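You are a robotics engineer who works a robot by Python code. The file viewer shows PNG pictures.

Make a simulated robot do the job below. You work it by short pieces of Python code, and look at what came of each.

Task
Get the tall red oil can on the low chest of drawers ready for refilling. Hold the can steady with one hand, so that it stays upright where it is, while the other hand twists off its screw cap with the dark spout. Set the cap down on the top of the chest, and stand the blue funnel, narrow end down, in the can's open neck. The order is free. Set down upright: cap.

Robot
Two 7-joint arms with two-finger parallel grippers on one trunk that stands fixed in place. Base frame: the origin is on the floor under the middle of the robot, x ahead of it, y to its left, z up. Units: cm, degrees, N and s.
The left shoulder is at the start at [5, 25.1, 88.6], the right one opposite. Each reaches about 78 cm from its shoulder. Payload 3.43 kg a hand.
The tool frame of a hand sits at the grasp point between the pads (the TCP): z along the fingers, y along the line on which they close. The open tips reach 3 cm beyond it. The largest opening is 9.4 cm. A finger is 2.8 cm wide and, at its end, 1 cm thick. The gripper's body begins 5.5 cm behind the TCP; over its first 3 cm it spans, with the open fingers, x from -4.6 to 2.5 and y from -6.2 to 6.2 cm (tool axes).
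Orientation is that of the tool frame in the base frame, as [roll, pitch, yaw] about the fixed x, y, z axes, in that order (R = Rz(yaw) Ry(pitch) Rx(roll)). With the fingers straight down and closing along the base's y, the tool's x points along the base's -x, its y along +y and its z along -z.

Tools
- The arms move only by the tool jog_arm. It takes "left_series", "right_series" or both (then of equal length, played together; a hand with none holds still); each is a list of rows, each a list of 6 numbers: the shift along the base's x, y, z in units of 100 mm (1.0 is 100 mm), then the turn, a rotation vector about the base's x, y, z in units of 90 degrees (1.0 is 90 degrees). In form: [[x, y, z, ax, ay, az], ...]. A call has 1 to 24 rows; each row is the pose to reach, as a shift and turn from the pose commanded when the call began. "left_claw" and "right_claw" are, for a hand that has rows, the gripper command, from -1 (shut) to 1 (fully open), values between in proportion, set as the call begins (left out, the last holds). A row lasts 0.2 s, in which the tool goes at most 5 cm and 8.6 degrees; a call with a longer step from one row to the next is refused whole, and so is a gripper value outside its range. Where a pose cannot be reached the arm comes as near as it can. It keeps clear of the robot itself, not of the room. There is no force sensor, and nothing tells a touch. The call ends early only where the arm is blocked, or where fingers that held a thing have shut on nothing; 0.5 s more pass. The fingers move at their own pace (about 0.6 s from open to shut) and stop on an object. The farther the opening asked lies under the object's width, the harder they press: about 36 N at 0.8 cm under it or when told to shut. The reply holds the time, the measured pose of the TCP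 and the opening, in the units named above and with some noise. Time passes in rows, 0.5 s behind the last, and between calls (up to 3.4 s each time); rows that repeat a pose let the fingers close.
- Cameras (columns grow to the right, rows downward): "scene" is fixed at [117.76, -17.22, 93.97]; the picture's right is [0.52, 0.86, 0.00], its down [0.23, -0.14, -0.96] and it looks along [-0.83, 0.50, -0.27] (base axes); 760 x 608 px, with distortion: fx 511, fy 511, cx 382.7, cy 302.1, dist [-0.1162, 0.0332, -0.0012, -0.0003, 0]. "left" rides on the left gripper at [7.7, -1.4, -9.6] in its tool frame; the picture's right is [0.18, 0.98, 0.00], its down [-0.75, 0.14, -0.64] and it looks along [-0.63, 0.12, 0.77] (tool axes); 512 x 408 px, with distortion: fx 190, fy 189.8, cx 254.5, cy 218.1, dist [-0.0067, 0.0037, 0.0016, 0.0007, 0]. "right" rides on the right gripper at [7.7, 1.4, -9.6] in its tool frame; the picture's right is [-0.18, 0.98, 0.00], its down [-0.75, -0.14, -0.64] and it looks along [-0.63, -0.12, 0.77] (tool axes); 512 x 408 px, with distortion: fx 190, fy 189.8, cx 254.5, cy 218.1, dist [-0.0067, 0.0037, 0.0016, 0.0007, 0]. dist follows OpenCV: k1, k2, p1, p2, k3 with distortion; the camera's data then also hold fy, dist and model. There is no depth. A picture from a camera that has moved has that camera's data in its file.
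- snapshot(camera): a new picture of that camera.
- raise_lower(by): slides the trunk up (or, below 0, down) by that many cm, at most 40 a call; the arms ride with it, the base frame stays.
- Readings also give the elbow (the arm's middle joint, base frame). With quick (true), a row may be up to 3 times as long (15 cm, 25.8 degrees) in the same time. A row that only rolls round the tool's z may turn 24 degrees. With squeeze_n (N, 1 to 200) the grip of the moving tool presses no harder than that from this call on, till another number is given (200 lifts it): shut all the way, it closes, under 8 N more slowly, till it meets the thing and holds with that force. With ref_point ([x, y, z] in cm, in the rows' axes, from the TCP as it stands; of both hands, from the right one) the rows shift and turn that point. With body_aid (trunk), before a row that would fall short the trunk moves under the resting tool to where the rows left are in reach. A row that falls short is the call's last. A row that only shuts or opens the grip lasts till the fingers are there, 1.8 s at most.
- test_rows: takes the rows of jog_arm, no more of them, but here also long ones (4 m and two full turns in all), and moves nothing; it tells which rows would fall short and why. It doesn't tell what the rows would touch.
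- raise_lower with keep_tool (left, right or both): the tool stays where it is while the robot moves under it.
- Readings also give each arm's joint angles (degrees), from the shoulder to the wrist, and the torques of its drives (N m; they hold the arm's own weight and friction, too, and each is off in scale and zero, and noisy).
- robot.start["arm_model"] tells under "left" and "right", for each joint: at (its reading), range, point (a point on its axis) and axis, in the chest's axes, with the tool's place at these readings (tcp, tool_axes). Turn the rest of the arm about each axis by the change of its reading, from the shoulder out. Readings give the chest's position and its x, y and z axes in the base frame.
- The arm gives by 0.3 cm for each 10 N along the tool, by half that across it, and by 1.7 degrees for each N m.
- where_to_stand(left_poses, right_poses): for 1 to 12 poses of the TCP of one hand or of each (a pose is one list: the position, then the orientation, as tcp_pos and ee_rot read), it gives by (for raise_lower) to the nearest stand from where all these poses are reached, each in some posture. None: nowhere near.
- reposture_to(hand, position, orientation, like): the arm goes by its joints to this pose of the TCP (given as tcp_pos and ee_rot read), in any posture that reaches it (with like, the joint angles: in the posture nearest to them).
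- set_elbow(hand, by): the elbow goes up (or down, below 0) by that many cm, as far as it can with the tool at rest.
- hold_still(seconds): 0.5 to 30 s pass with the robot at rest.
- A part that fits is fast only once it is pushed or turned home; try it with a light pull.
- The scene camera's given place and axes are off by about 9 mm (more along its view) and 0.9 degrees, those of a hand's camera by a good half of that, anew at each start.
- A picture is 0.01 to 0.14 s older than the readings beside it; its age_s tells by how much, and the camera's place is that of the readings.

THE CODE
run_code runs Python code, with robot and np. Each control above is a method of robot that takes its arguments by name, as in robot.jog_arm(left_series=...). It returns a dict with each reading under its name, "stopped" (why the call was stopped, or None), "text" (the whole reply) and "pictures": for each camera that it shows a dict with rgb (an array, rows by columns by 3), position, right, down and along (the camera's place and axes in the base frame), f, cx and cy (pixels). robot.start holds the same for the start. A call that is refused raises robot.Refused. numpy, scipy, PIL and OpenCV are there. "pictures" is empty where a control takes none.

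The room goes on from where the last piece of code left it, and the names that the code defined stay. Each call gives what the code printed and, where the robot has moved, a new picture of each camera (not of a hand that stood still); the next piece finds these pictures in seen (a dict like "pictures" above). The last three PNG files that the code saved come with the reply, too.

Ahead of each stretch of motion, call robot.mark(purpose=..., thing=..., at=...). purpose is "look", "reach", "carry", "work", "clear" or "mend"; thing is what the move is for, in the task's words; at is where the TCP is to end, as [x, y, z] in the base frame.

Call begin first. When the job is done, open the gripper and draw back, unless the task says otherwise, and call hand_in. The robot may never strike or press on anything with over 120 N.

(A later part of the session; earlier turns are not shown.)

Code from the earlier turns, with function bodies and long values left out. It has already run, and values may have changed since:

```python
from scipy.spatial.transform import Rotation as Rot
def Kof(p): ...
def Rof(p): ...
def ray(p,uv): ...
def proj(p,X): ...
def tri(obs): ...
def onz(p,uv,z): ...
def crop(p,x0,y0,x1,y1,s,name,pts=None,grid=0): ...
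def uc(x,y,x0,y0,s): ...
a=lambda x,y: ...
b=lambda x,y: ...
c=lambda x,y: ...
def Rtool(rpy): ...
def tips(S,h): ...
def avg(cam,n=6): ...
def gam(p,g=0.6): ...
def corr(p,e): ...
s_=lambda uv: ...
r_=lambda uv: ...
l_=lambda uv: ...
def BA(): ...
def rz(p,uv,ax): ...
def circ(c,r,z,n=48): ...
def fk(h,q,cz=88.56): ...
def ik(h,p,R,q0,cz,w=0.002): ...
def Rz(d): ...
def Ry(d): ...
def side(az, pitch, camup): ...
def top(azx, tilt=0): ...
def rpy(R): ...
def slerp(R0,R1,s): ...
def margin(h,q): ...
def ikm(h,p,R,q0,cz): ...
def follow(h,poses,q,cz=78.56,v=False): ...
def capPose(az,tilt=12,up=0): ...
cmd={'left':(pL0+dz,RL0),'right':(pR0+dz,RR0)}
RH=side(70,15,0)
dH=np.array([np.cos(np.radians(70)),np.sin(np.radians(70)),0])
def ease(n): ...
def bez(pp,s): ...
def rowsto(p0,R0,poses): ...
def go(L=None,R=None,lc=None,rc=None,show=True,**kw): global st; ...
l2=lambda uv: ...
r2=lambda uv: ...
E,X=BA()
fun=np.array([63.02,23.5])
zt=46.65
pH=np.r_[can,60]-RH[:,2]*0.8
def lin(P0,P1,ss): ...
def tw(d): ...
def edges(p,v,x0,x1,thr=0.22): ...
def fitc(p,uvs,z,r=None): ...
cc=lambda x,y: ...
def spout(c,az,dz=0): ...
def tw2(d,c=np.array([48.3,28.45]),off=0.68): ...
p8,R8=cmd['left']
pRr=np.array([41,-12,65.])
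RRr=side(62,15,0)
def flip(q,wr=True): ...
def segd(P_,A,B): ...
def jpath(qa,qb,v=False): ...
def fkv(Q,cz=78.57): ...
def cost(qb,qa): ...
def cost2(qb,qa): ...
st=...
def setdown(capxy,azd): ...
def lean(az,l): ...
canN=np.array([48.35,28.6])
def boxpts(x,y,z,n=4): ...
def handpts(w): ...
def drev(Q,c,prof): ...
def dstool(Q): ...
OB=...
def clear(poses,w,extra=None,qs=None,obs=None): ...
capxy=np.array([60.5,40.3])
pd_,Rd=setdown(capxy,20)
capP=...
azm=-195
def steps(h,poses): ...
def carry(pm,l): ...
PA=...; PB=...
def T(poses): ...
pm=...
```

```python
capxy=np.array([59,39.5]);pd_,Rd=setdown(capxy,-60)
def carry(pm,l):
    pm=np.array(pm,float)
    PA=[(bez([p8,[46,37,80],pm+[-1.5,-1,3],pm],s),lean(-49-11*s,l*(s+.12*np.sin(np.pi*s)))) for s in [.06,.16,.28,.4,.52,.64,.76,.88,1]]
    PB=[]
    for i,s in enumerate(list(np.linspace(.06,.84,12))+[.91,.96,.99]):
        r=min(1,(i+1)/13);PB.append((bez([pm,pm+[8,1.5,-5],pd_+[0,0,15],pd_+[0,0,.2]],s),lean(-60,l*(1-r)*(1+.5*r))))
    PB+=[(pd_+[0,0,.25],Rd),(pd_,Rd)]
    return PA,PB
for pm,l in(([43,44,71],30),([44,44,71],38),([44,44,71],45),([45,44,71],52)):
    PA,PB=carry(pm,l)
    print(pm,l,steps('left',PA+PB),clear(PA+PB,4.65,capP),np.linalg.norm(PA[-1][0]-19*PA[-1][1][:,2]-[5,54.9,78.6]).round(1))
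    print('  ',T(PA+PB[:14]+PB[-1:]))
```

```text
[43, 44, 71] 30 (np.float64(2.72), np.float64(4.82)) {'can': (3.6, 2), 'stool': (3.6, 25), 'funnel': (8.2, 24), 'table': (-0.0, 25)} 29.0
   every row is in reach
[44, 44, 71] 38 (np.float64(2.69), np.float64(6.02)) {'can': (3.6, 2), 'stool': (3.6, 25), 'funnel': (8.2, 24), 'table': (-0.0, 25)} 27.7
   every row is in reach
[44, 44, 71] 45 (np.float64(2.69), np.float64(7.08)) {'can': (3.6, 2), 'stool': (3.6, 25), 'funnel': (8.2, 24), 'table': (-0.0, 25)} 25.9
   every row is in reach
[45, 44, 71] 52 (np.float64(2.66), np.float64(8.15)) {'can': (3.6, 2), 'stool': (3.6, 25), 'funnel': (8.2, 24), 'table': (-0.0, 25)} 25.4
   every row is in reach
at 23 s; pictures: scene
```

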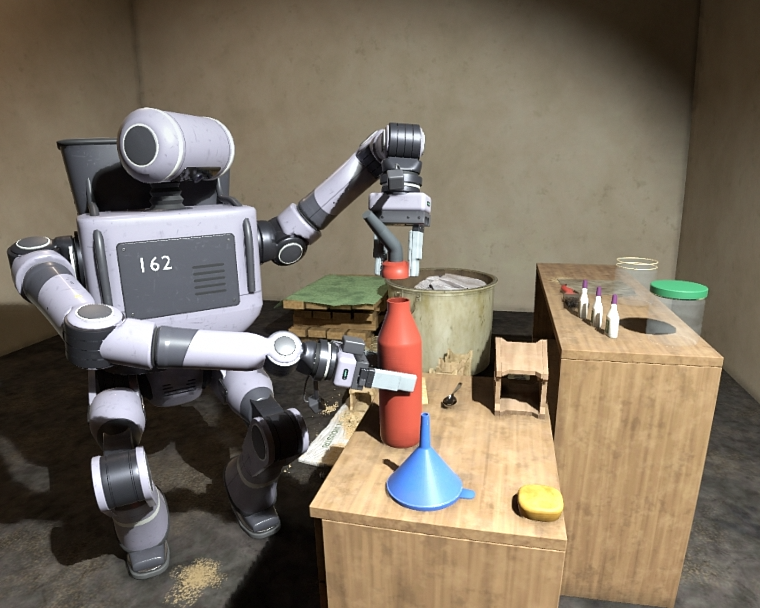

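```python
PA,PB=carry([44,44,71],38)
robot.mark(purpose="carry",thing="screw cap with the dark spout",at=list(map(float,pd_)))
go(PA+PB[:14]);st9=st
sc9,_=avg('scene',5);lc9,_=avg('left',3)
scC9=corr(sc9,E['scene']);lcC9=corr(lc9,E['left'])
h=st['left_tcp_pos'][2]-pd_[2];print(h)
crop(gam(scC9,.9),430,350,540,470,8,'a.png',proj(scC9,np.vstack([tips(st,'left'),circ(capxy,2.2,46.85+h)])),10)
print(T([(pd_,Rd)]))
```

```text
t: 28.8
left_tcp_pos: [58.35, 40.2, 51.86]
left_ee_rot: [179.9, -12.0, -60.0]
left_grip_width: 4.65
left_joint angles: [61.6, 35.5, -37.8, 47.1, 60.4, -91.5, 119.1]
left_joint torques: [15.29, 3.58, 4.09, 3.57, 0.2, 0.18, 0.14]
left_elbow: [27.67, 41.31, 67.79]
right_tcp_pos: [47.91, 27.13, 60.22]
right_ee_rot: [179.9, 75.1, -109.9]
right_grip_width: 7.46
right_joint angles: [73.9, -12.3, -96.1, 60.6, -144.0, 6.8, -137.5]
right_joint torques: [11.1, -2.54, 4.28, 0.44, -0.04, -0.4, -0.03]
right_elbow: [32.78, -16.87, 70.55]
left joints allow a turn about the tool's z of: [290.0, -50.0]
trunk travel left (down, up): [-0.1, 43.0]
chest position: [0.03, -0.09, 78.6]
chest axes: [[1.0, 0.0, 0.0001], [0.0, 1.0, 0.0001], [-0.0001, -0.0001, 1.0]]
left err [-0.07 -0.27  0.08] [-0.05  0.08 -0.02]
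right err [-0.03 -0.19  0.01] [ 0.1  -0.01  0.2 ]
1.990000000000002
every row is in reach
at 29 s; pictures: scene, left, a.png
```

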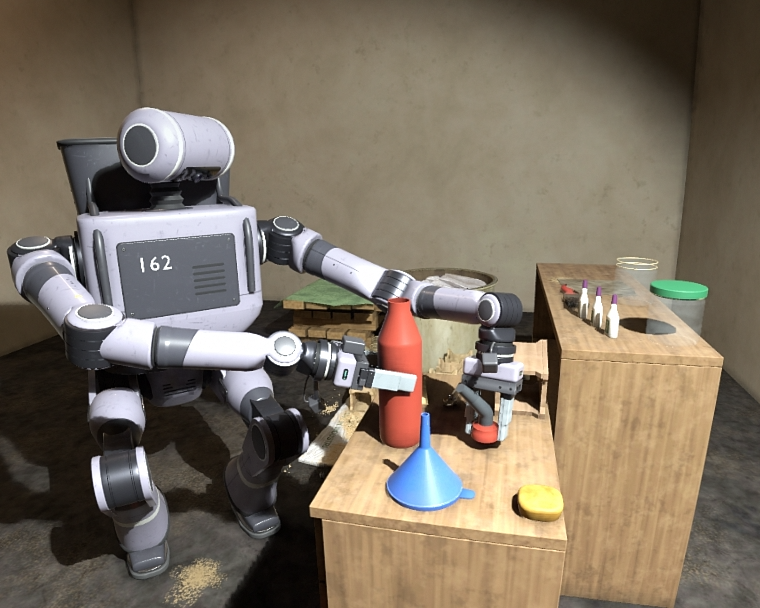

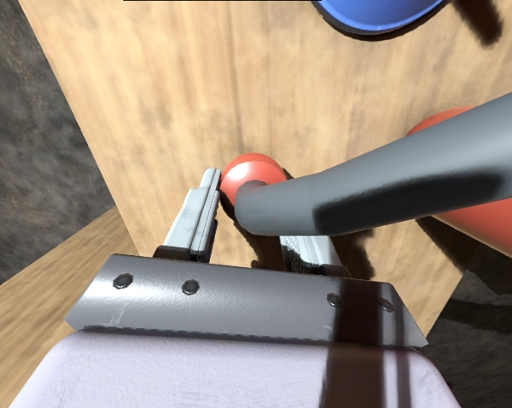

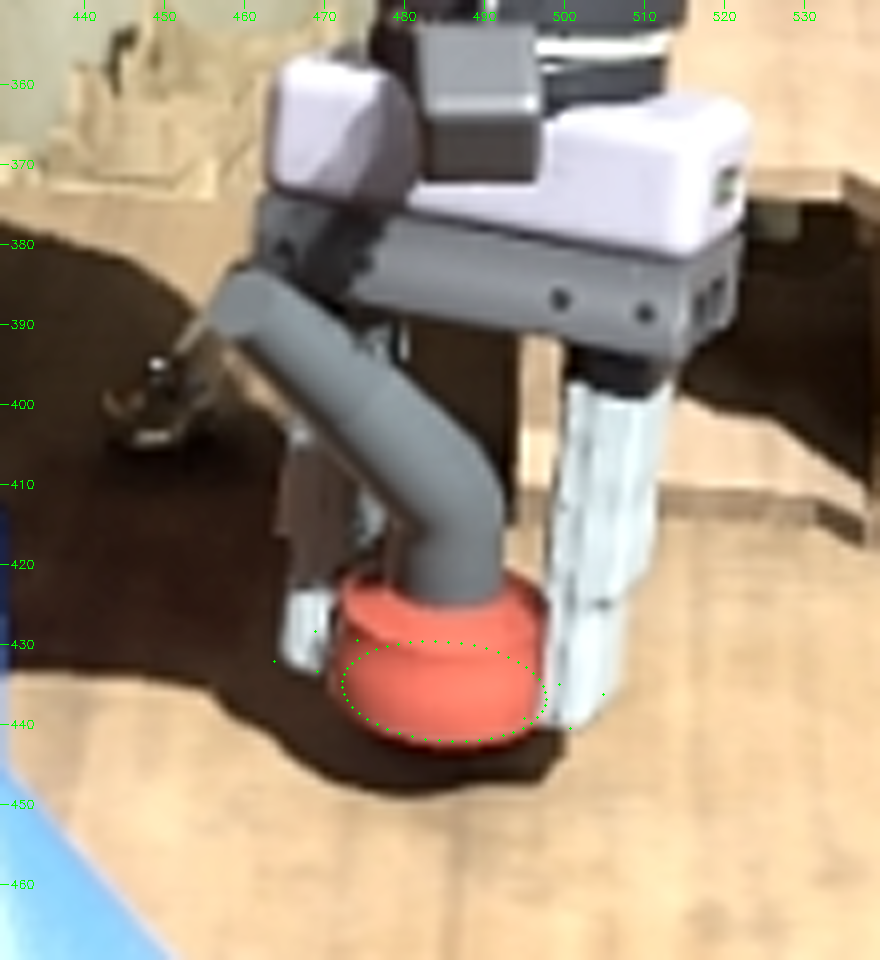

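```python
p9=cmd['left'][0].copy();pd_=np.r_[p9[:2],49.72]
robot.mark(purpose="carry",thing="screw cap with the dark spout",at=list(map(float,pd_)))
go([(pd_+[0,0,z],Rd) for z in(1.2,.55,.2,0)],[cmd['right']]*4,rc=1);st10=st
sc10,_=avg('scene',5);scC10=corr(sc10,E['scene'])
crop(gam(scC10,.8),360,280,540,470,5,'a.png',proj(scC10,np.vstack([circ(capxy+[-.1,-.2],2.2,zt)])),10)
```

```text
t: 30.5
left_tcp_pos: [58.34, 40.6, 50.14]
left_ee_rot: [-180.0, -11.8, -59.9]
left_grip_width: 4.65
left_joint angles: [60.7, 34.6, -37.8, 45.1, 59.6, -89.4, 118.0]
left_joint torques: [12.05, 1.07, 2.37, 2.24, 0.31, 0.77, 0.05]
left_elbow: [27.71, 40.89, 67.66]
right_tcp_pos: [47.96, 27.25, 60.22]
right_ee_rot: [-179.8, 75.1, -109.8]
right_grip_width: 9.36
right_joint angles: [73.8, -12.6, -96.3, 60.2, -144.0, 6.6, -137.6]
right_joint torques: [11.27, -2.96, 4.75, 0.89, -0.11, -0.49, -0.04]
right_elbow: [32.39, -16.71, 70.44]
left joints allow a turn about the tool's z of: [290.0, -60.0]
right joints allow a turn about the tool's z of: [90.0, -60.0]
trunk travel left (down, up): [-0.1, 43.0]
chest position: [-0.01, -0.11, 78.6]
chest axes: [[1.0, 0.0, 0.001], [0.0, 1.0, 0.0006], [-0.001, -0.0006, 1.0]]
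left err [-0.08  0.13  0.42] [0.17 0.1  0.1 ]
right err [ 0.02 -0.07  0.01] [ 0.08 -0.08  0.01]
at 30 s; pictures: scene, right, left, a.png
```

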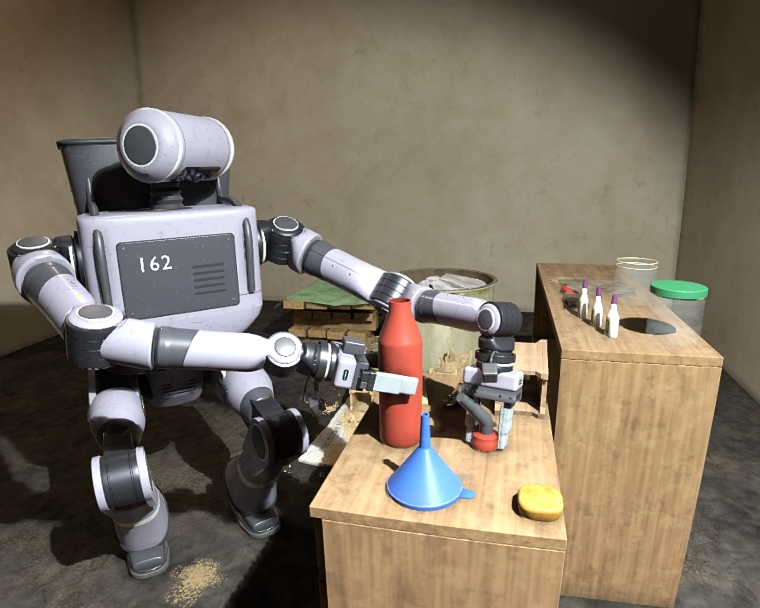

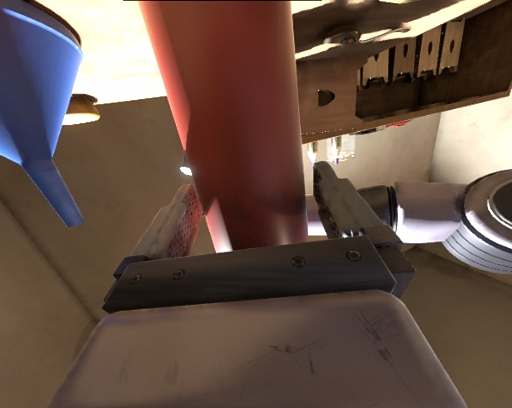

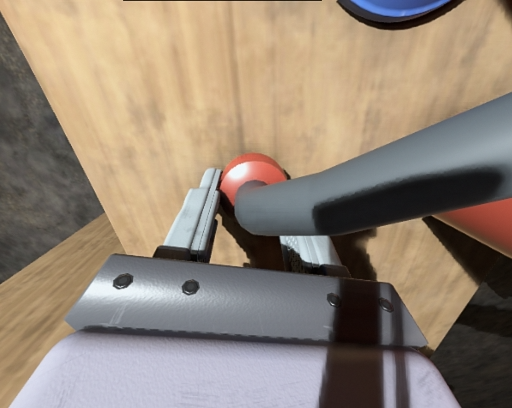

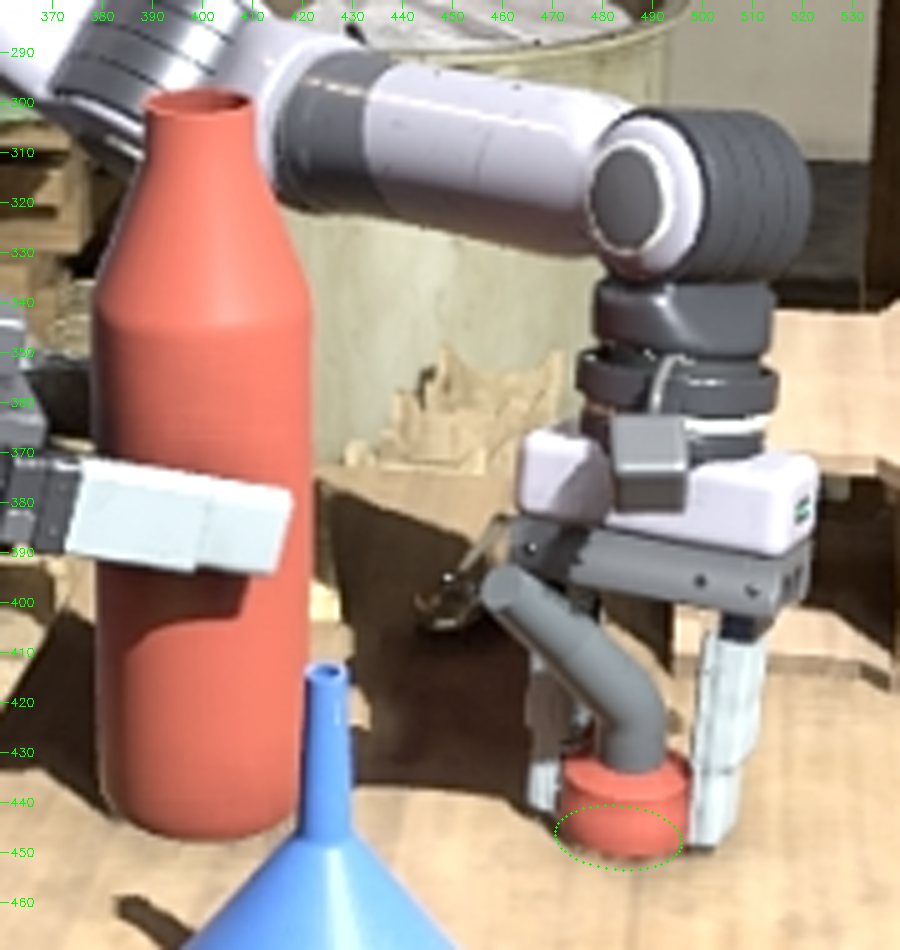

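```python
zt=46.8;canN=np.array([48.5,28.8]);capxy=np.array([58.95,39.6])
OB['cap']=lambda Q:np.linalg.norm(Q[:,None]-np.vstack([spout(capxy,-93,-24.3),circ(capxy,1.25,48,12)])[None],axis=2).min(1)-1.1
azF=38;RF=side(azF,0,1);dF=RF[:,2];pF=np.r_[fun,55.7]-dF*1.6;pFpre=pF-dF*5+[0,0,.8]
def RtoF(s,sl):
    return Rz(azF)@Ry(-90*sl)@Rz(-azF)@top(-60+(azF-360+60)*s,12*max(0,1-s*2.5))
p0=pd_+[0,0,.35]
P1=[(p0,Rd)]*4+[(p0+[0,0,z],Rd) for z in(1.2,4,7.5,11)]
N=35;P2=[]
for i in range(1,N+1):
    s=i/N;sl=s**1.15
    P2.append((bez([p0+[0,0,11],p0+[0,0,30],[59,28,82],[58,14,74],pFpre+[-.5,-1,3],pFpre],s),RtoF(s,sl)))
ALL=P1+P2+[(pF,RF)]
q=np.array(st['left_joint angles']);qs=[]
for p,R in ALL:q,e=ikm('left',p,R,q,78.57);qs.append(q)
print(steps('left',P1+P2),clear(ALL,7.5,None,qs))
for i in range(7,len(ALL),3):print(i,ALL[i][0].round(1),qs[i].round(0),fk('left',qs[i],78.57)[2][[3,5]].round(0).tolist(),clear([ALL[i]],7.5,None,[qs[i]])['can'])
print(T(ALL[3::2]))
```

```text
(np.float64(3.5), np.float64(8.22)) {'can': (3.1, 43), 'stool': (3.6, 0), 'funnel': (2.6, 43), 'table': (0.0, 0), 'cap': (1.3, 0)}
7 [58.4 40.5 61.1] [  71.   37.  -38.   50.   61. -102.  122.] [[29.0, 42.0, 72.0], [56.0, 44.0, 80.0]] (5.4, 0)
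10 [58.5 39.6 68. ] [  82.   37.  -48.   49.   65. -107.  103.] [[30.0, 42.0, 77.0], [57.0, 42.0, 87.0]] (6.0, 0)
13 [58.5 37.4 72.7] [  91.   37.  -61.   54.   70. -107.   87.] [[30.0, 42.0, 80.0], [56.0, 37.0, 92.0]] (6.9, 0)
16 [58.5 34.2 75.4] [  98.   37.  -72.   62.   72. -105.   74.] [[30.0, 41.0, 83.0], [55.0, 32.0, 94.0]] (7.4, 0)
19 [58.5 30.6 76.3] [ 102.   36.  -80.   72.   70. -102.   62.] [[30.0, 41.0, 84.0], [52.0, 26.0, 94.0]] (7.0, 0)
22 [58.4 27.  75.7] [103.  34. -85.  81.  65. -99.  49.] [[30.0, 40.0, 85.0], [50.0, 20.0, 91.0]] (6.1, 0)
25 [58.3 23.7 73.9] [103.  31. -92.  87.  59. -97.  37.] [[31.0, 39.0, 85.0], [48.0, 16.0, 88.0]] (4.9, 0)
28 [58.1 21.1 71.1] [ 103.   27. -100.   91.   53.  -96.   24.] [[32.0, 37.0, 85.0], [47.0, 12.0, 83.0]] (3.9, 0)
31 [57.9 19.4 67.6] [ 103.   22. -109.   93.   46.  -95.   13.] [[33.0, 35.0, 84.0], [45.0, 9.0, 78.0]] (3.7, 0)
34 [57.8 18.6 64. ] [ 102.   16. -119.   93.   41.  -95.    1.] [[34.0, 32.0, 84.0], [44.0, 8.0, 71.0]] (3.8, 0)
37 [57.7 18.6 60.5] [ 100.   10. -130.   90.   37.  -96.  -11.] [[34.0, 29.0, 82.0], [43.0, 7.0, 65.0]] (4.1, 0)
40 [57.7 19.1 57.7] [  95.    6. -136.   85.   30. -100.  -28.] [[35.0, 27.0, 80.0], [43.0, 7.0, 60.0]] (3.9, 0)
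43 [61.8 22.5 55.7] [  87.    8. -136.   72.   20.  -95.  -45.] [[35.0, 28.0, 76.0], [47.0, 11.0, 56.0]] (3.1, 0)
left hand would fall short: row 17, 18, 19, 20, 21 (row 17: the arm would meet the other arm; short by 1.5 cm and 13.0 degrees; the last pos
at 30 s; pictures: scene
```

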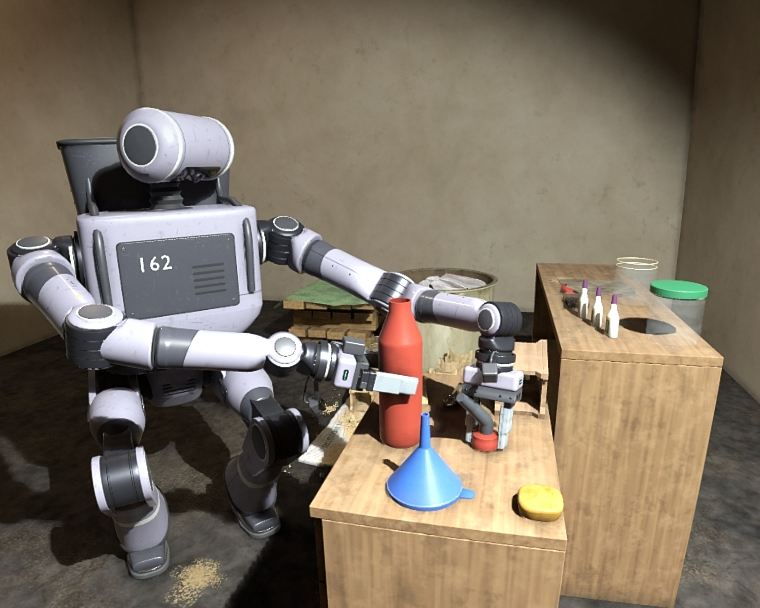

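```python
robot.mark(purpose="clear",thing="screw cap with the dark spout",at=list(map(float,p0+[0,0,11])))
go([(p0,Rd)]*3,lc=0.6);st11=st
sc11,_=avg('scene',4);scC11=corr(sc11,E['scene'])
crop(gam(scC11,.8),430,360,540,470,7,'a.png',None,10)
```

```text
t: 31.1
left_tcp_pos: [58.36, 40.52, 50.24]
left_ee_rot: [-179.9, -11.7, -59.8]
left_grip_width: 7.44
left_joint angles: [60.8, 34.7, -37.8, 45.1, 59.5, -89.4, 118.0]
left_joint torques: [14.35, 2.29, 3.12, 2.84, 0.35, -0.13, 0.04]
left_elbow: [27.71, 40.89, 67.66]
right_tcp_pos: [47.95, 27.28, 60.2]
right_ee_rot: [179.8, 75.1, -110.0]
right_grip_width: 9.36
right_joint angles: [73.8, -12.6, -96.2, 60.2, -144.0, 6.6, -137.6]
right_joint torques: [12.29, -2.43, 4.81, 0.97, -0.08, -0.48, 0.0]
right_elbow: [32.39, -16.71, 70.44]
left joints allow a turn about the tool's z of: [290.0, -60.0]
trunk travel left (down, up): [-0.1, 43.0]
chest position: [0.03, -0.09, 78.59]
chest axes: [[1.0, 0.0, 0.0002], [0.0, 1.0, 0.0001], [-0.0002, -0.0001, 1.0]]
left err [-0.06  0.05  0.17] [0.31 0.07 0.22]
right err [ 0.01 -0.04 -0.01] [0.11 0.01 0.19]
at 31 s; pictures: scene, left, a.png
```

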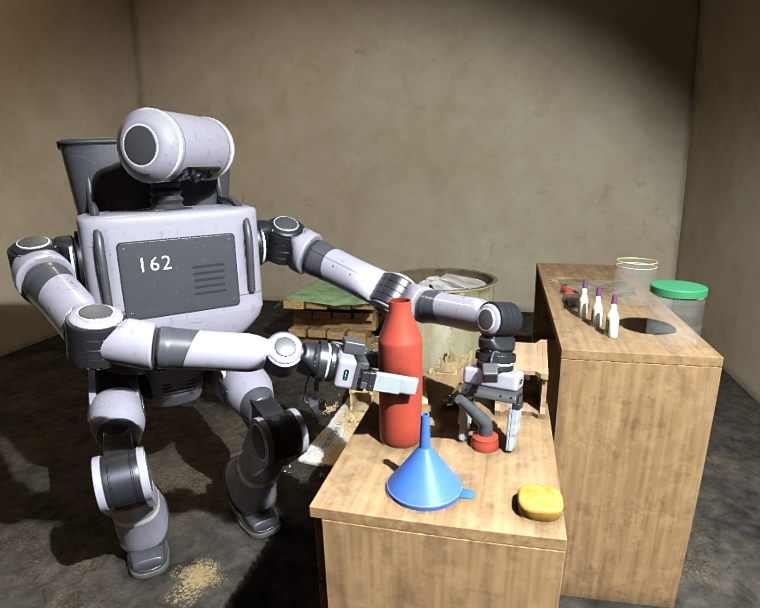

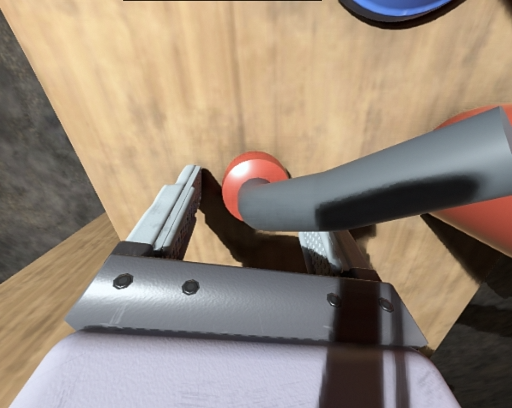

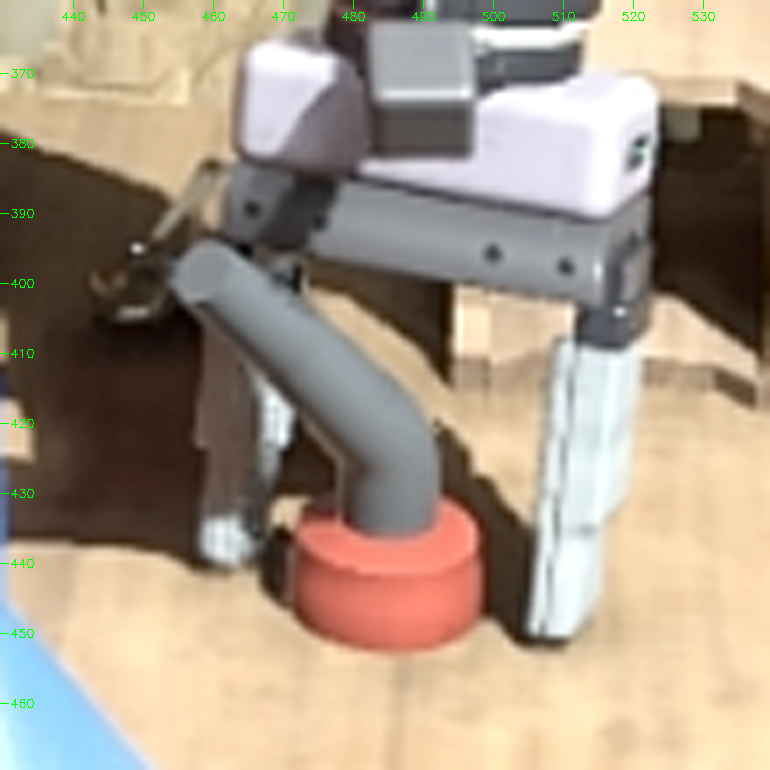

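```python
PL=P1[4:]+P2[:18]
PR=[(bez([pH,pH-dH*20+[0,0,1],pRr],s),slerp(RH,RRr,max(0,(s-.3)/.7))) for s in ease(len(PL))]
full=PL+P2[18:]+[(pF,RF)];fullR=PR+[PR[-1]]*(len(full)-len(PR))
t_=robot.test_rows(left_series=rowsto(*cmd['left'],full[1::2]),right_series=rowsto(*cmd['right'],fullR[1::2]))['text'];print(len(full),t_)
print(clear(PR,9.4),steps('right',PR))
assert 'every row' in t_
robot.mark(purpose="reach",thing="blue funnel",at=list(map(float,pF)))
go(PL,PR);st12=st
sc12,_=avg('scene',4);lc12,_=avg('left',4);rc12,_=avg('right',4)
print(T(P2[18:]+[(pF,RF)]))
```

```text
40 every row is in reach
{'can': (0.8, 1), 'stool': (18.0, 0), 'funnel': (8.6, 1), 'table': (5.9, 0), 'cap': (6.7, 0)} (np.float64(2.13), np.float64(0.59))
t: 36.1
left_tcp_pos: [58.24, 23.65, 73.93]
left_ee_rot: [144.2, 23.9, 157.3]
left_grip_width: 7.45
left_joint angles: [95.0, 30.3, -79.4, 87.3, 50.3, -103.7, 32.3]
left_joint torques: [15.45, 0.02, 6.36, -0.52, -0.65, 0.04, 0.11]
left_elbow: [31.44, 38.26, 80.92]
right_tcp_pos: [40.99, -12.03, 64.97]
right_ee_rot: [-179.8, 75.3, -118.0]
right_grip_width: 9.36
right_joint angles: [86.8, 68.2, -106.2, 128.9, -134.2, 1.0, -148.9]
right_joint torques: [6.97, -0.14, 4.8, 1.24, 0.05, -0.49, 0.02]
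right_elbow: [17.93, -51.95, 77.41]
left joints allow a turn about the tool's z of: [210.0, -150.0]
right joints allow a turn about the tool's z of: [360.0, -50.0]
trunk travel left (down, up): [-0.1, 43.0]
chest position: [-0.05, -0.06, 78.58]
chest axes: [[1.0, 0.0, 0.0], [0.0, 1.0, -0.0001], [0.0, 0.0001, 1.0]]
left err [-0.01 -0.05  0.08] [ 0.21 -0.15 -0.11]
right err [-0.01 -0.03 -0.03] [ 0.24 -0.19 -0.19]
every row is in reach
at 36 s; pictures: scene, right, left
```

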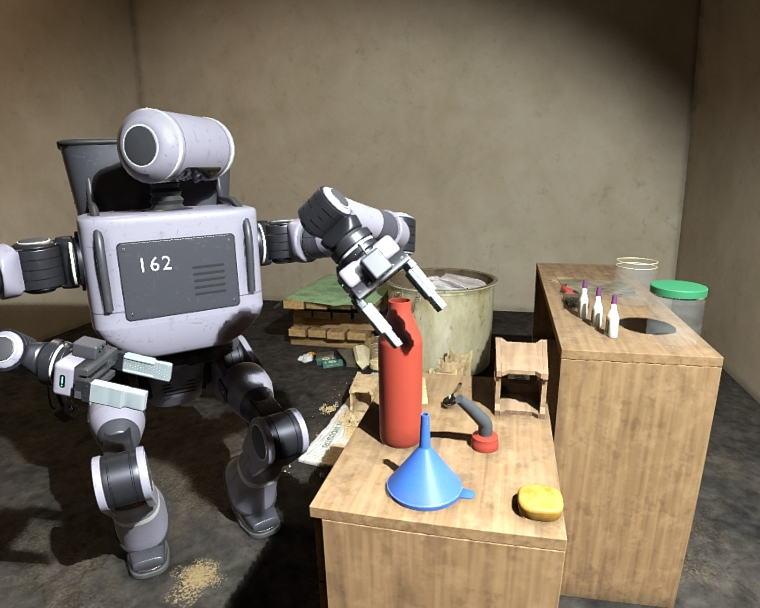

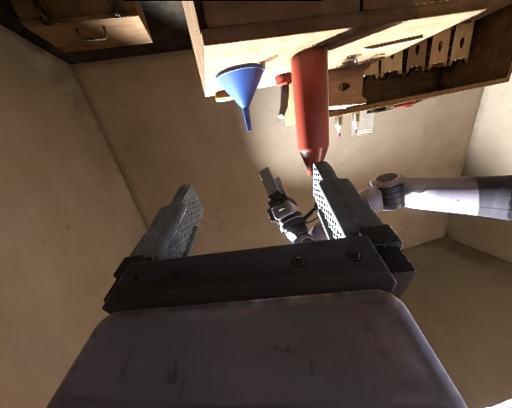

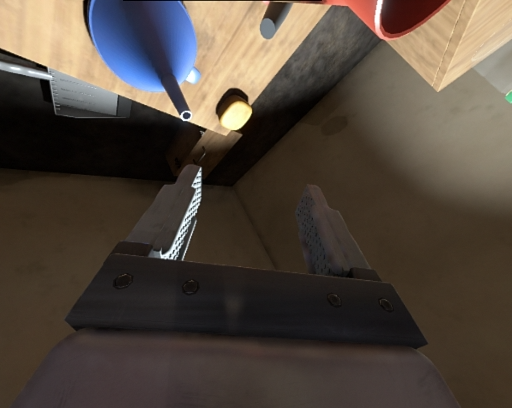

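```python
scC12,lcC12,rcC12=corr(sc12,E['scene']),corr(lc12,E['left']),corr(rc12,E['right'])
for dq in(0,20,40):
    q=np.array(st['left_joint angles'])+np.array([-.7,0,1,0,-.7,0,0])*dq;qs=[]
    for p,R in P2[18:]+[(pF,RF)]:q,e=ikm('left',p,R,q,78.57);qs.append(q)
    print([round(float(OB['can'](np.linspace(*fk('left',q,78.57)[2][[3,5]],15)).min()-4.6),1) for q in qs],fk('left',q,78.57)[2][3].round(0))
M=np.vstack([circ(canN,1.9,72.7),circ(fun,.55,59.35,12)])
crop(gam(lcC12,.7),150,0,470,130,3,'c.png',proj(lcC12,M),20)
crop(gam(scC12,.9),375,285,425,325,16,'a.png',proj(scC12,M),10)
crop(gam(rcC12,.8),210,30,350,190,5,'b.png',proj(rcC12,np.vstack([M,circ(canN,3.7,50),circ(canN,3.7,65.5)])),10)
```

```text
[8.8, 8.5, 8.1, 7.7, 7.4, 7.1, 6.9, 6.7, 6.6, 6.6, 6.5, 6.5, 6.6, 6.8, 6.9, 6.7, 6.4, 3.7] [34. 28. 76.]
[7.1, 7.0, 6.9, 6.8, 6.6, 6.5, 6.3, 6.2, 6.2, 6.2, 6.2, 6.3, 6.4, 6.5, 6.7, 6.6, 6.4, 3.7] [34. 28. 75.]
[5.5, 5.6, 5.7, 5.7, 5.7, 5.7, 5.7, 5.7, 5.8, 5.8, 5.9, 6.0, 6.1, 6.2, 6.2, 6.3, 6.2, 3.6] [34. 28. 75.]
at 36 s; pictures: c.png, a.png, b.png
```

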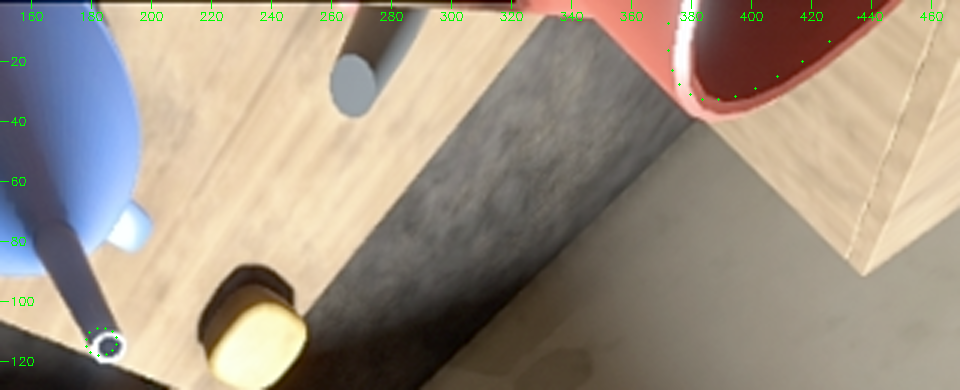

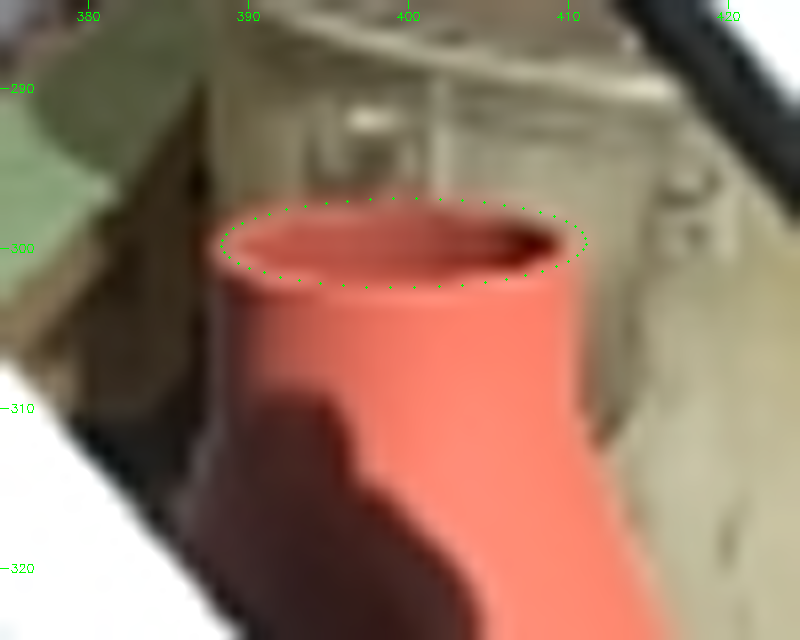

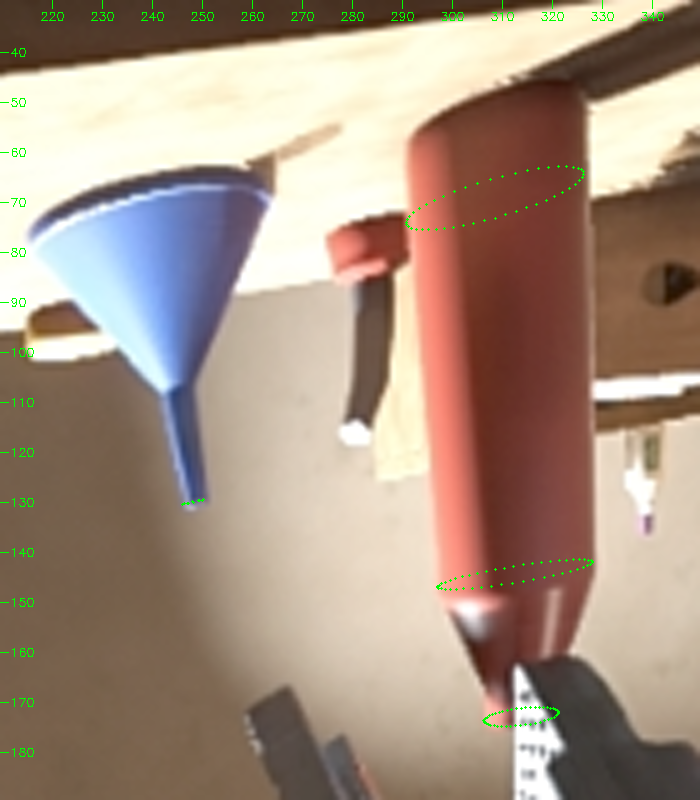

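```python
robot.mark(purpose="reach",thing="blue funnel",at=list(map(float,pF)))
go(P2[18:],lc=0.15);st13=st
sc13,_=avg('scene',4);lc13,_=avg('left',4);rc13,_=avg('right',4)
scC13,lcC13,rcC13=corr(sc13,E['scene']),corr(lc13,E['left']),corr(rc13,E['right'])
M=np.vstack([circ(fun,.58,59.35,12),circ(fun,.85,54.15,12),circ(fun,5.8,47.6)])
crop(gam(lcC13,.8),130,0,400,280,3.5,'c.png',proj(lcC13,np.vstack([M,tips(st,'left')])),20)
crop(gam(scC13,.9),320,370,480,520,6,'a.png',proj(scC13,np.vstack([M,tips(st,'left')])),10)
```

```text
t: 39.8
left_tcp_pos: [57.85, 19.32, 56.56]
left_ee_rot: [-132.1, -89.8, -9.8]
left_grip_width: 5.36
left_joint angles: [88.8, 6.3, -134.5, 81.1, 21.7, -104.4, -44.1]
left_joint torques: [15.83, -0.68, 3.82, -2.07, -0.67, -0.6, 0.07]
left_elbow: [34.46, 26.9, 76.5]
right_tcp_pos: [40.97, -11.99, 64.98]
right_ee_rot: [-179.8, 75.1, -117.8]
right_grip_width: 9.36
right_joint angles: [86.9, 68.1, -106.2, 128.9, -134.2, 1.1, -148.8]
right_joint torques: [6.87, 0.61, 4.48, 0.76, -0.04, -0.57, -0.03]
right_elbow: [17.91, -51.84, 77.03]
left joints allow a turn about the tool's z of: [130.0, -270.0]
trunk travel left (down, up): [-0.1, 43.0]
chest position: [-0.05, -0.07, 78.55]
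chest axes: [[1.0, 0.0, 0.0001], [0.0, 1.0, 0.0001], [-0.0001, -0.0001, 1.0]]
left err [ 0.03 -0.12  0.06] [0.03 0.2  0.1 ]
right err [-0.03  0.01 -0.02] [ 0.06 -0.09  0.01]
at 40 s; pictures: scene, left, c.png, a.png
```

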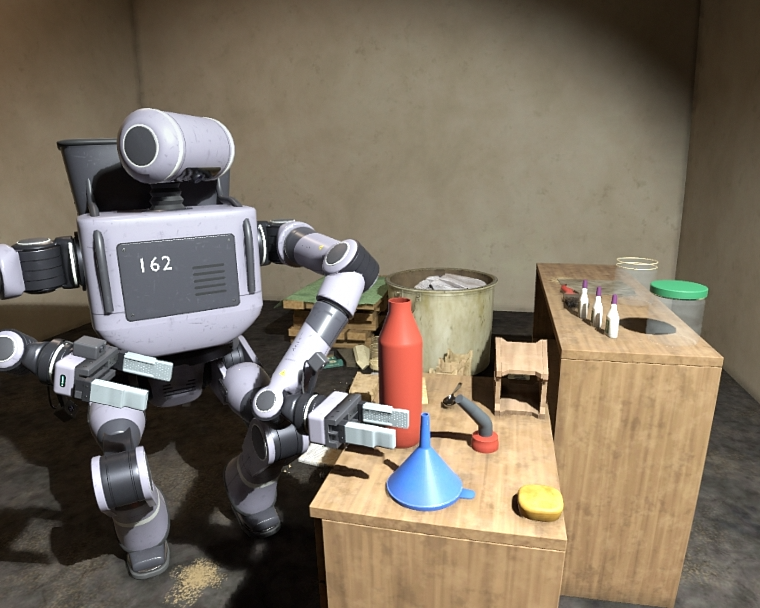

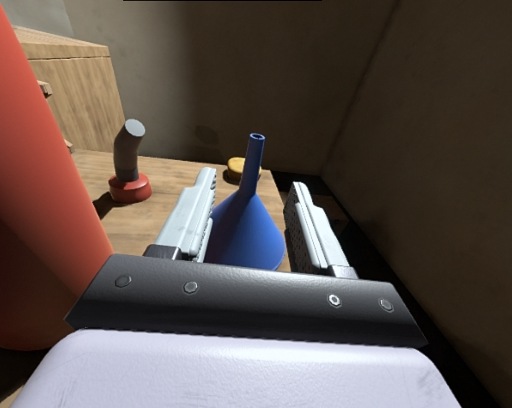

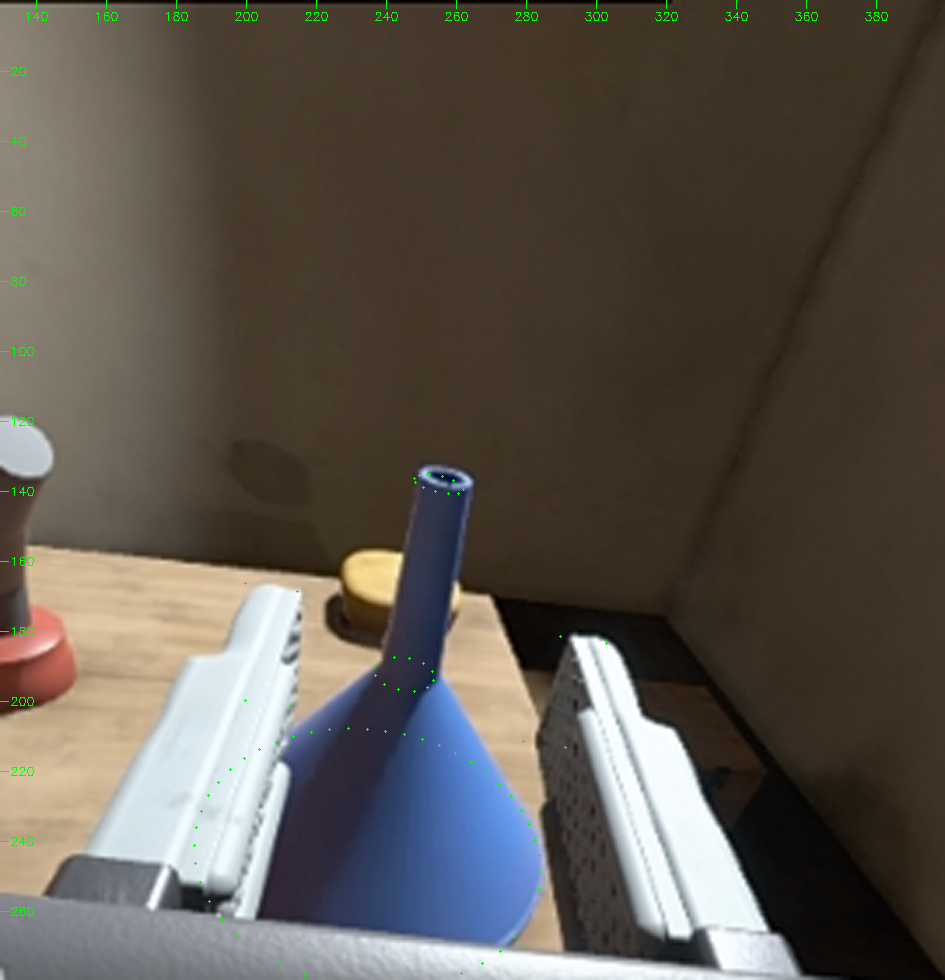

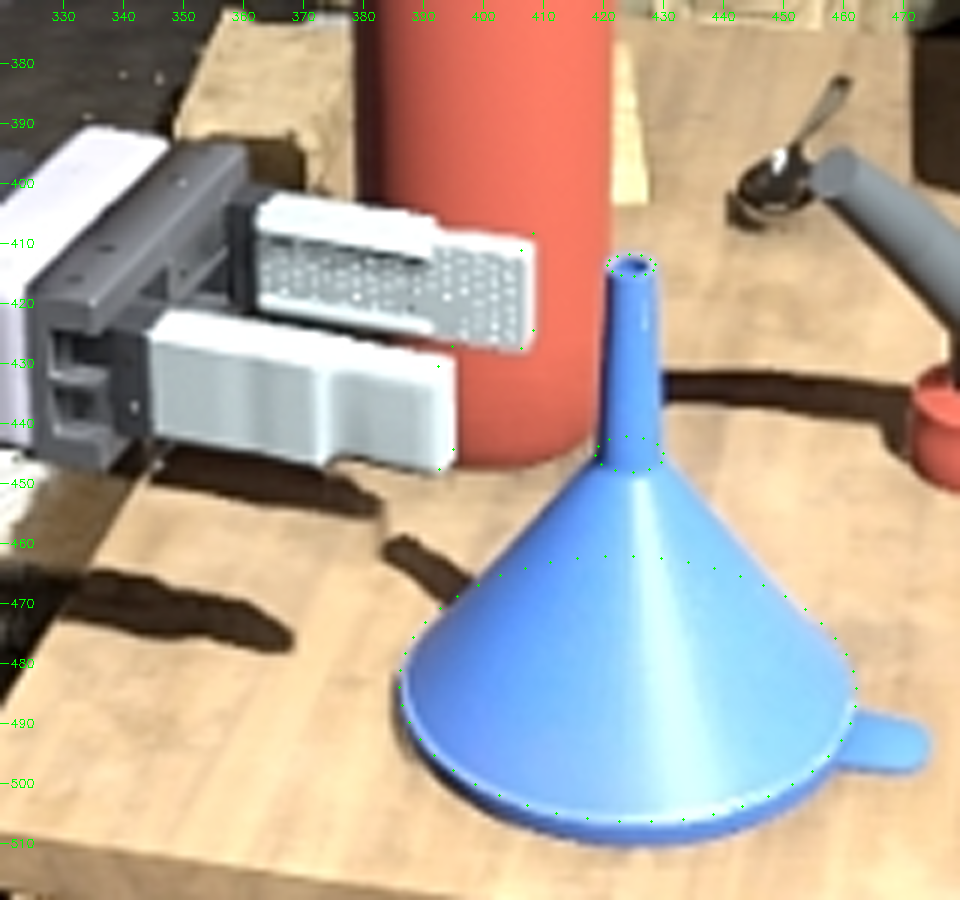

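```python
print(tri([(scC13,(424.8,413.7)),(lcC13,(256.8,136)),(rcC12,(248.4,130.3)),(lcC12,(185.7,115.3))]),tri([(scC13,(424.8,445)),(lcC13,(246.8,191.5)),(rcC12,(245,107.5))]))
fun=np.array([63.05,23.5]);neck=np.array([48.47,28.85]);zn=72.75
off=1.5;pF=np.r_[fun,55.72]-dF*off
prof=[(3.65,.6),(1,.72),(-1.5,.85),(-3.5,2.4),(-6,4.3),(-8.1,5.85),(-8.95,5.85)]
tt=np.linspace(0,2*np.pi,20,endpoint=False)
funP=np.vstack([np.c_[np.full(20,x),r*np.cos(tt),off+r*np.sin(tt)] for x,r in prof]+[[[-8.8,0,off+8.2]]])
OB2={k:OB[k] for k in('can','cap','stool')}
def flipPath(azE,n=21):
    RE=side(azE,0,0);pE=np.r_[neck,zn+3.65+1.6]-RE[:,2]*off
    out=[(pF+[0,0,z],RF) for z in(1,3.5,7)]
    for i in range(1,n+1):
        s=i/n;p=bez([pF+[0,0,7],pF+[0,-3,24],pE-RE[:,2]*3+[4,-3,4],pE],s)
        out.append((p,side(azF+(azE-azF)*s,0,1)@Rz(-180*s)))
    return out,pE,RE
for azE in(38,30,22,12):
    FP,pE,RE=flipPath(azE,24);pI=pE-[0,0,3.5]
    tail=[(pI,RE),(pI-RE[:,2]*4,RE),(pI-RE[:,2]*8,RE),(pI-RE[:,2]*11,RE)]
    q=np.array(st['left_joint angles']);qs=[]
    for p,R in FP+tail:q,e=ikm('left',p,R,q,78.57);qs.append(q)
    print(azE,steps('left',FP),clear(FP,1.7,funP,qs,OB2),qs[-4].round(0),qs[-1].round(0),round(e,1))
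    print('   ',T([(pF,RF)]+FP[::2]+tail))
```

```text
(array([63.12, 23.54, 59.46]), [array([ 0.6, -0.5]), array([-1.3,  0.1]), array([-0.4,  0.1]), array([-1.3, -0.4])]) (array([63.01, 23.5 , 54.24]), [array([-0.4, -0.3]), array([-1.8, -0.2]), array([-0.8,  0. ])])
38 (np.float64(5.13), np.float64(7.5)) {'can': (1.6, 26), 'cap': (5.0, 2), 'stool': (21.3, 0)} [ 126.   28. -138.  128.   32. -113.  135.] [ 138.   -0. -137.  138.   68. -113.  163.] 0.0
    every row is in reach
30 (np.float64(5.13), np.float64(7.51)) {'can': (1.6, 26), 'cap': (5.0, 2), 'stool': (21.3, 0)} [ 102.   48. -112.  133.    3. -113.  106.] [ 137.    4. -139.  144.   57. -115.  162.] 1.1
    left hand would fall short: row 19 (row 19: joint 4, 6 at its end (1 is at the shoulder); short by 3.0 cm and 0.0 degrees; the last pose is 
22 (np.float64(5.13), np.float64(7.53)) {'can': (1.6, 26), 'cap': (5.0, 2), 'stool': (21.3, 0)} [  83.   57.  -93.  137.   -8. -102.   93.] [  41.   32.  -61.  144.  -45. -115.   56.] 4.4
    left hand would fall short: row 18, 19 (row 18: joint 4 at its end (1 is at the shoulder); short by 4.1 cm and 0.0 degrees; the last pose is
12 (np.float64(5.13), np.float64(7.58)) {'can': (1.6, 26), 'cap': (5.0, 2), 'stool': (21.3, 0)} [ 76.  67. -86. 140. -10. -85.  91.] [  96.   48. -118.  144.  -14. -115.  107.] 7.7
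    left hand would fall short: row 17, 18, 19 (row 17: joint 4 at its end (1 is at the shoulder); short by 2.0 cm and 0.0 degrees; the last pos
at 40 s; pictures: scene
```

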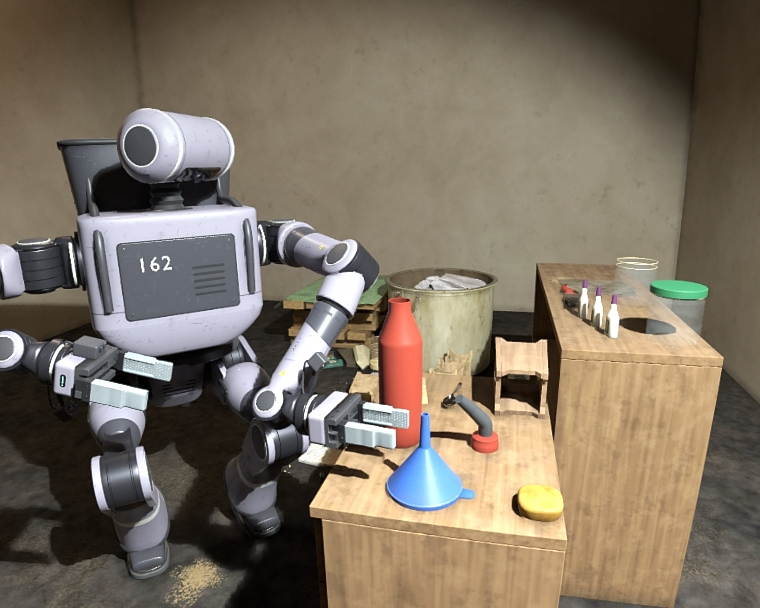

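```python
pF=np.r_[fun+[0,.05],55.75]-dF*off
robot.mark(purpose="reach",thing="blue funnel",at=list(map(float,pF)))
go(lin(cmd['left'],(pF,RF),[.25,.6,.88,1]),show=False)
go([(pF,RF)],lc=-1,squeeze_n=28);st14=st
sc14,_=avg('scene',4);lc14,_=avg('left',4)
scC14,lcC14=corr(sc14,E['scene']),corr(lc14,E['left'])
crop(gam(scC14,.9),320,370,480,520,6,'a.png',proj(scC14,np.vstack([M])),10)
```

```text
left err [-0.02  0.06 -0.09] [-0.2   0.23  0.  ]
right err [-0.03  0.01 -0.06] [ 0.06 -0.09  0.01]
t: 42.9
left_tcp_pos: [61.78, 22.58, 55.75]
left_ee_rot: [-75.7, -89.7, -66.4]
left_grip_width: 1.78
left_joint angles: [82.1, 12.4, -125.9, 72.1, 9.6, -96.9, -51.9]
left_joint torques: [15.29, -0.09, 4.41, -1.25, -0.38, -0.28, 0.16]
left_elbow: [34.1, 29.62, 73.35]
right_tcp_pos: [40.97, -11.99, 64.96]
right_ee_rot: [-179.8, 75.1, -117.8]
right_grip_width: 9.36
right_joint angles: [86.3, 68.1, -105.8, 128.8, -134.4, 1.0, -148.9]
right_joint torques: [6.82, 0.33, 4.63, 0.85, 0.01, -0.56, -0.04]
right_elbow: [17.81, -52.26, 77.11]
left joints allow a turn about the tool's z of: [130.0, -260.0]
trunk travel left (down, up): [-0.1, 43.0]
chest position: [0.09, -0.1, 78.71]
chest axes: [[1.0, 0.0, 0.0002], [0.0, 1.0, 0.0001], [-0.0002, -0.0001, 1.0]]
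left err [-0.09 -0.05  0.  ] [ 0.27  0.12 -0.1 ]
right err [-0.03  0.01 -0.04] [ 0.06 -0.09  0.01]
at 43 s; pictures: scene, left, a.png
```

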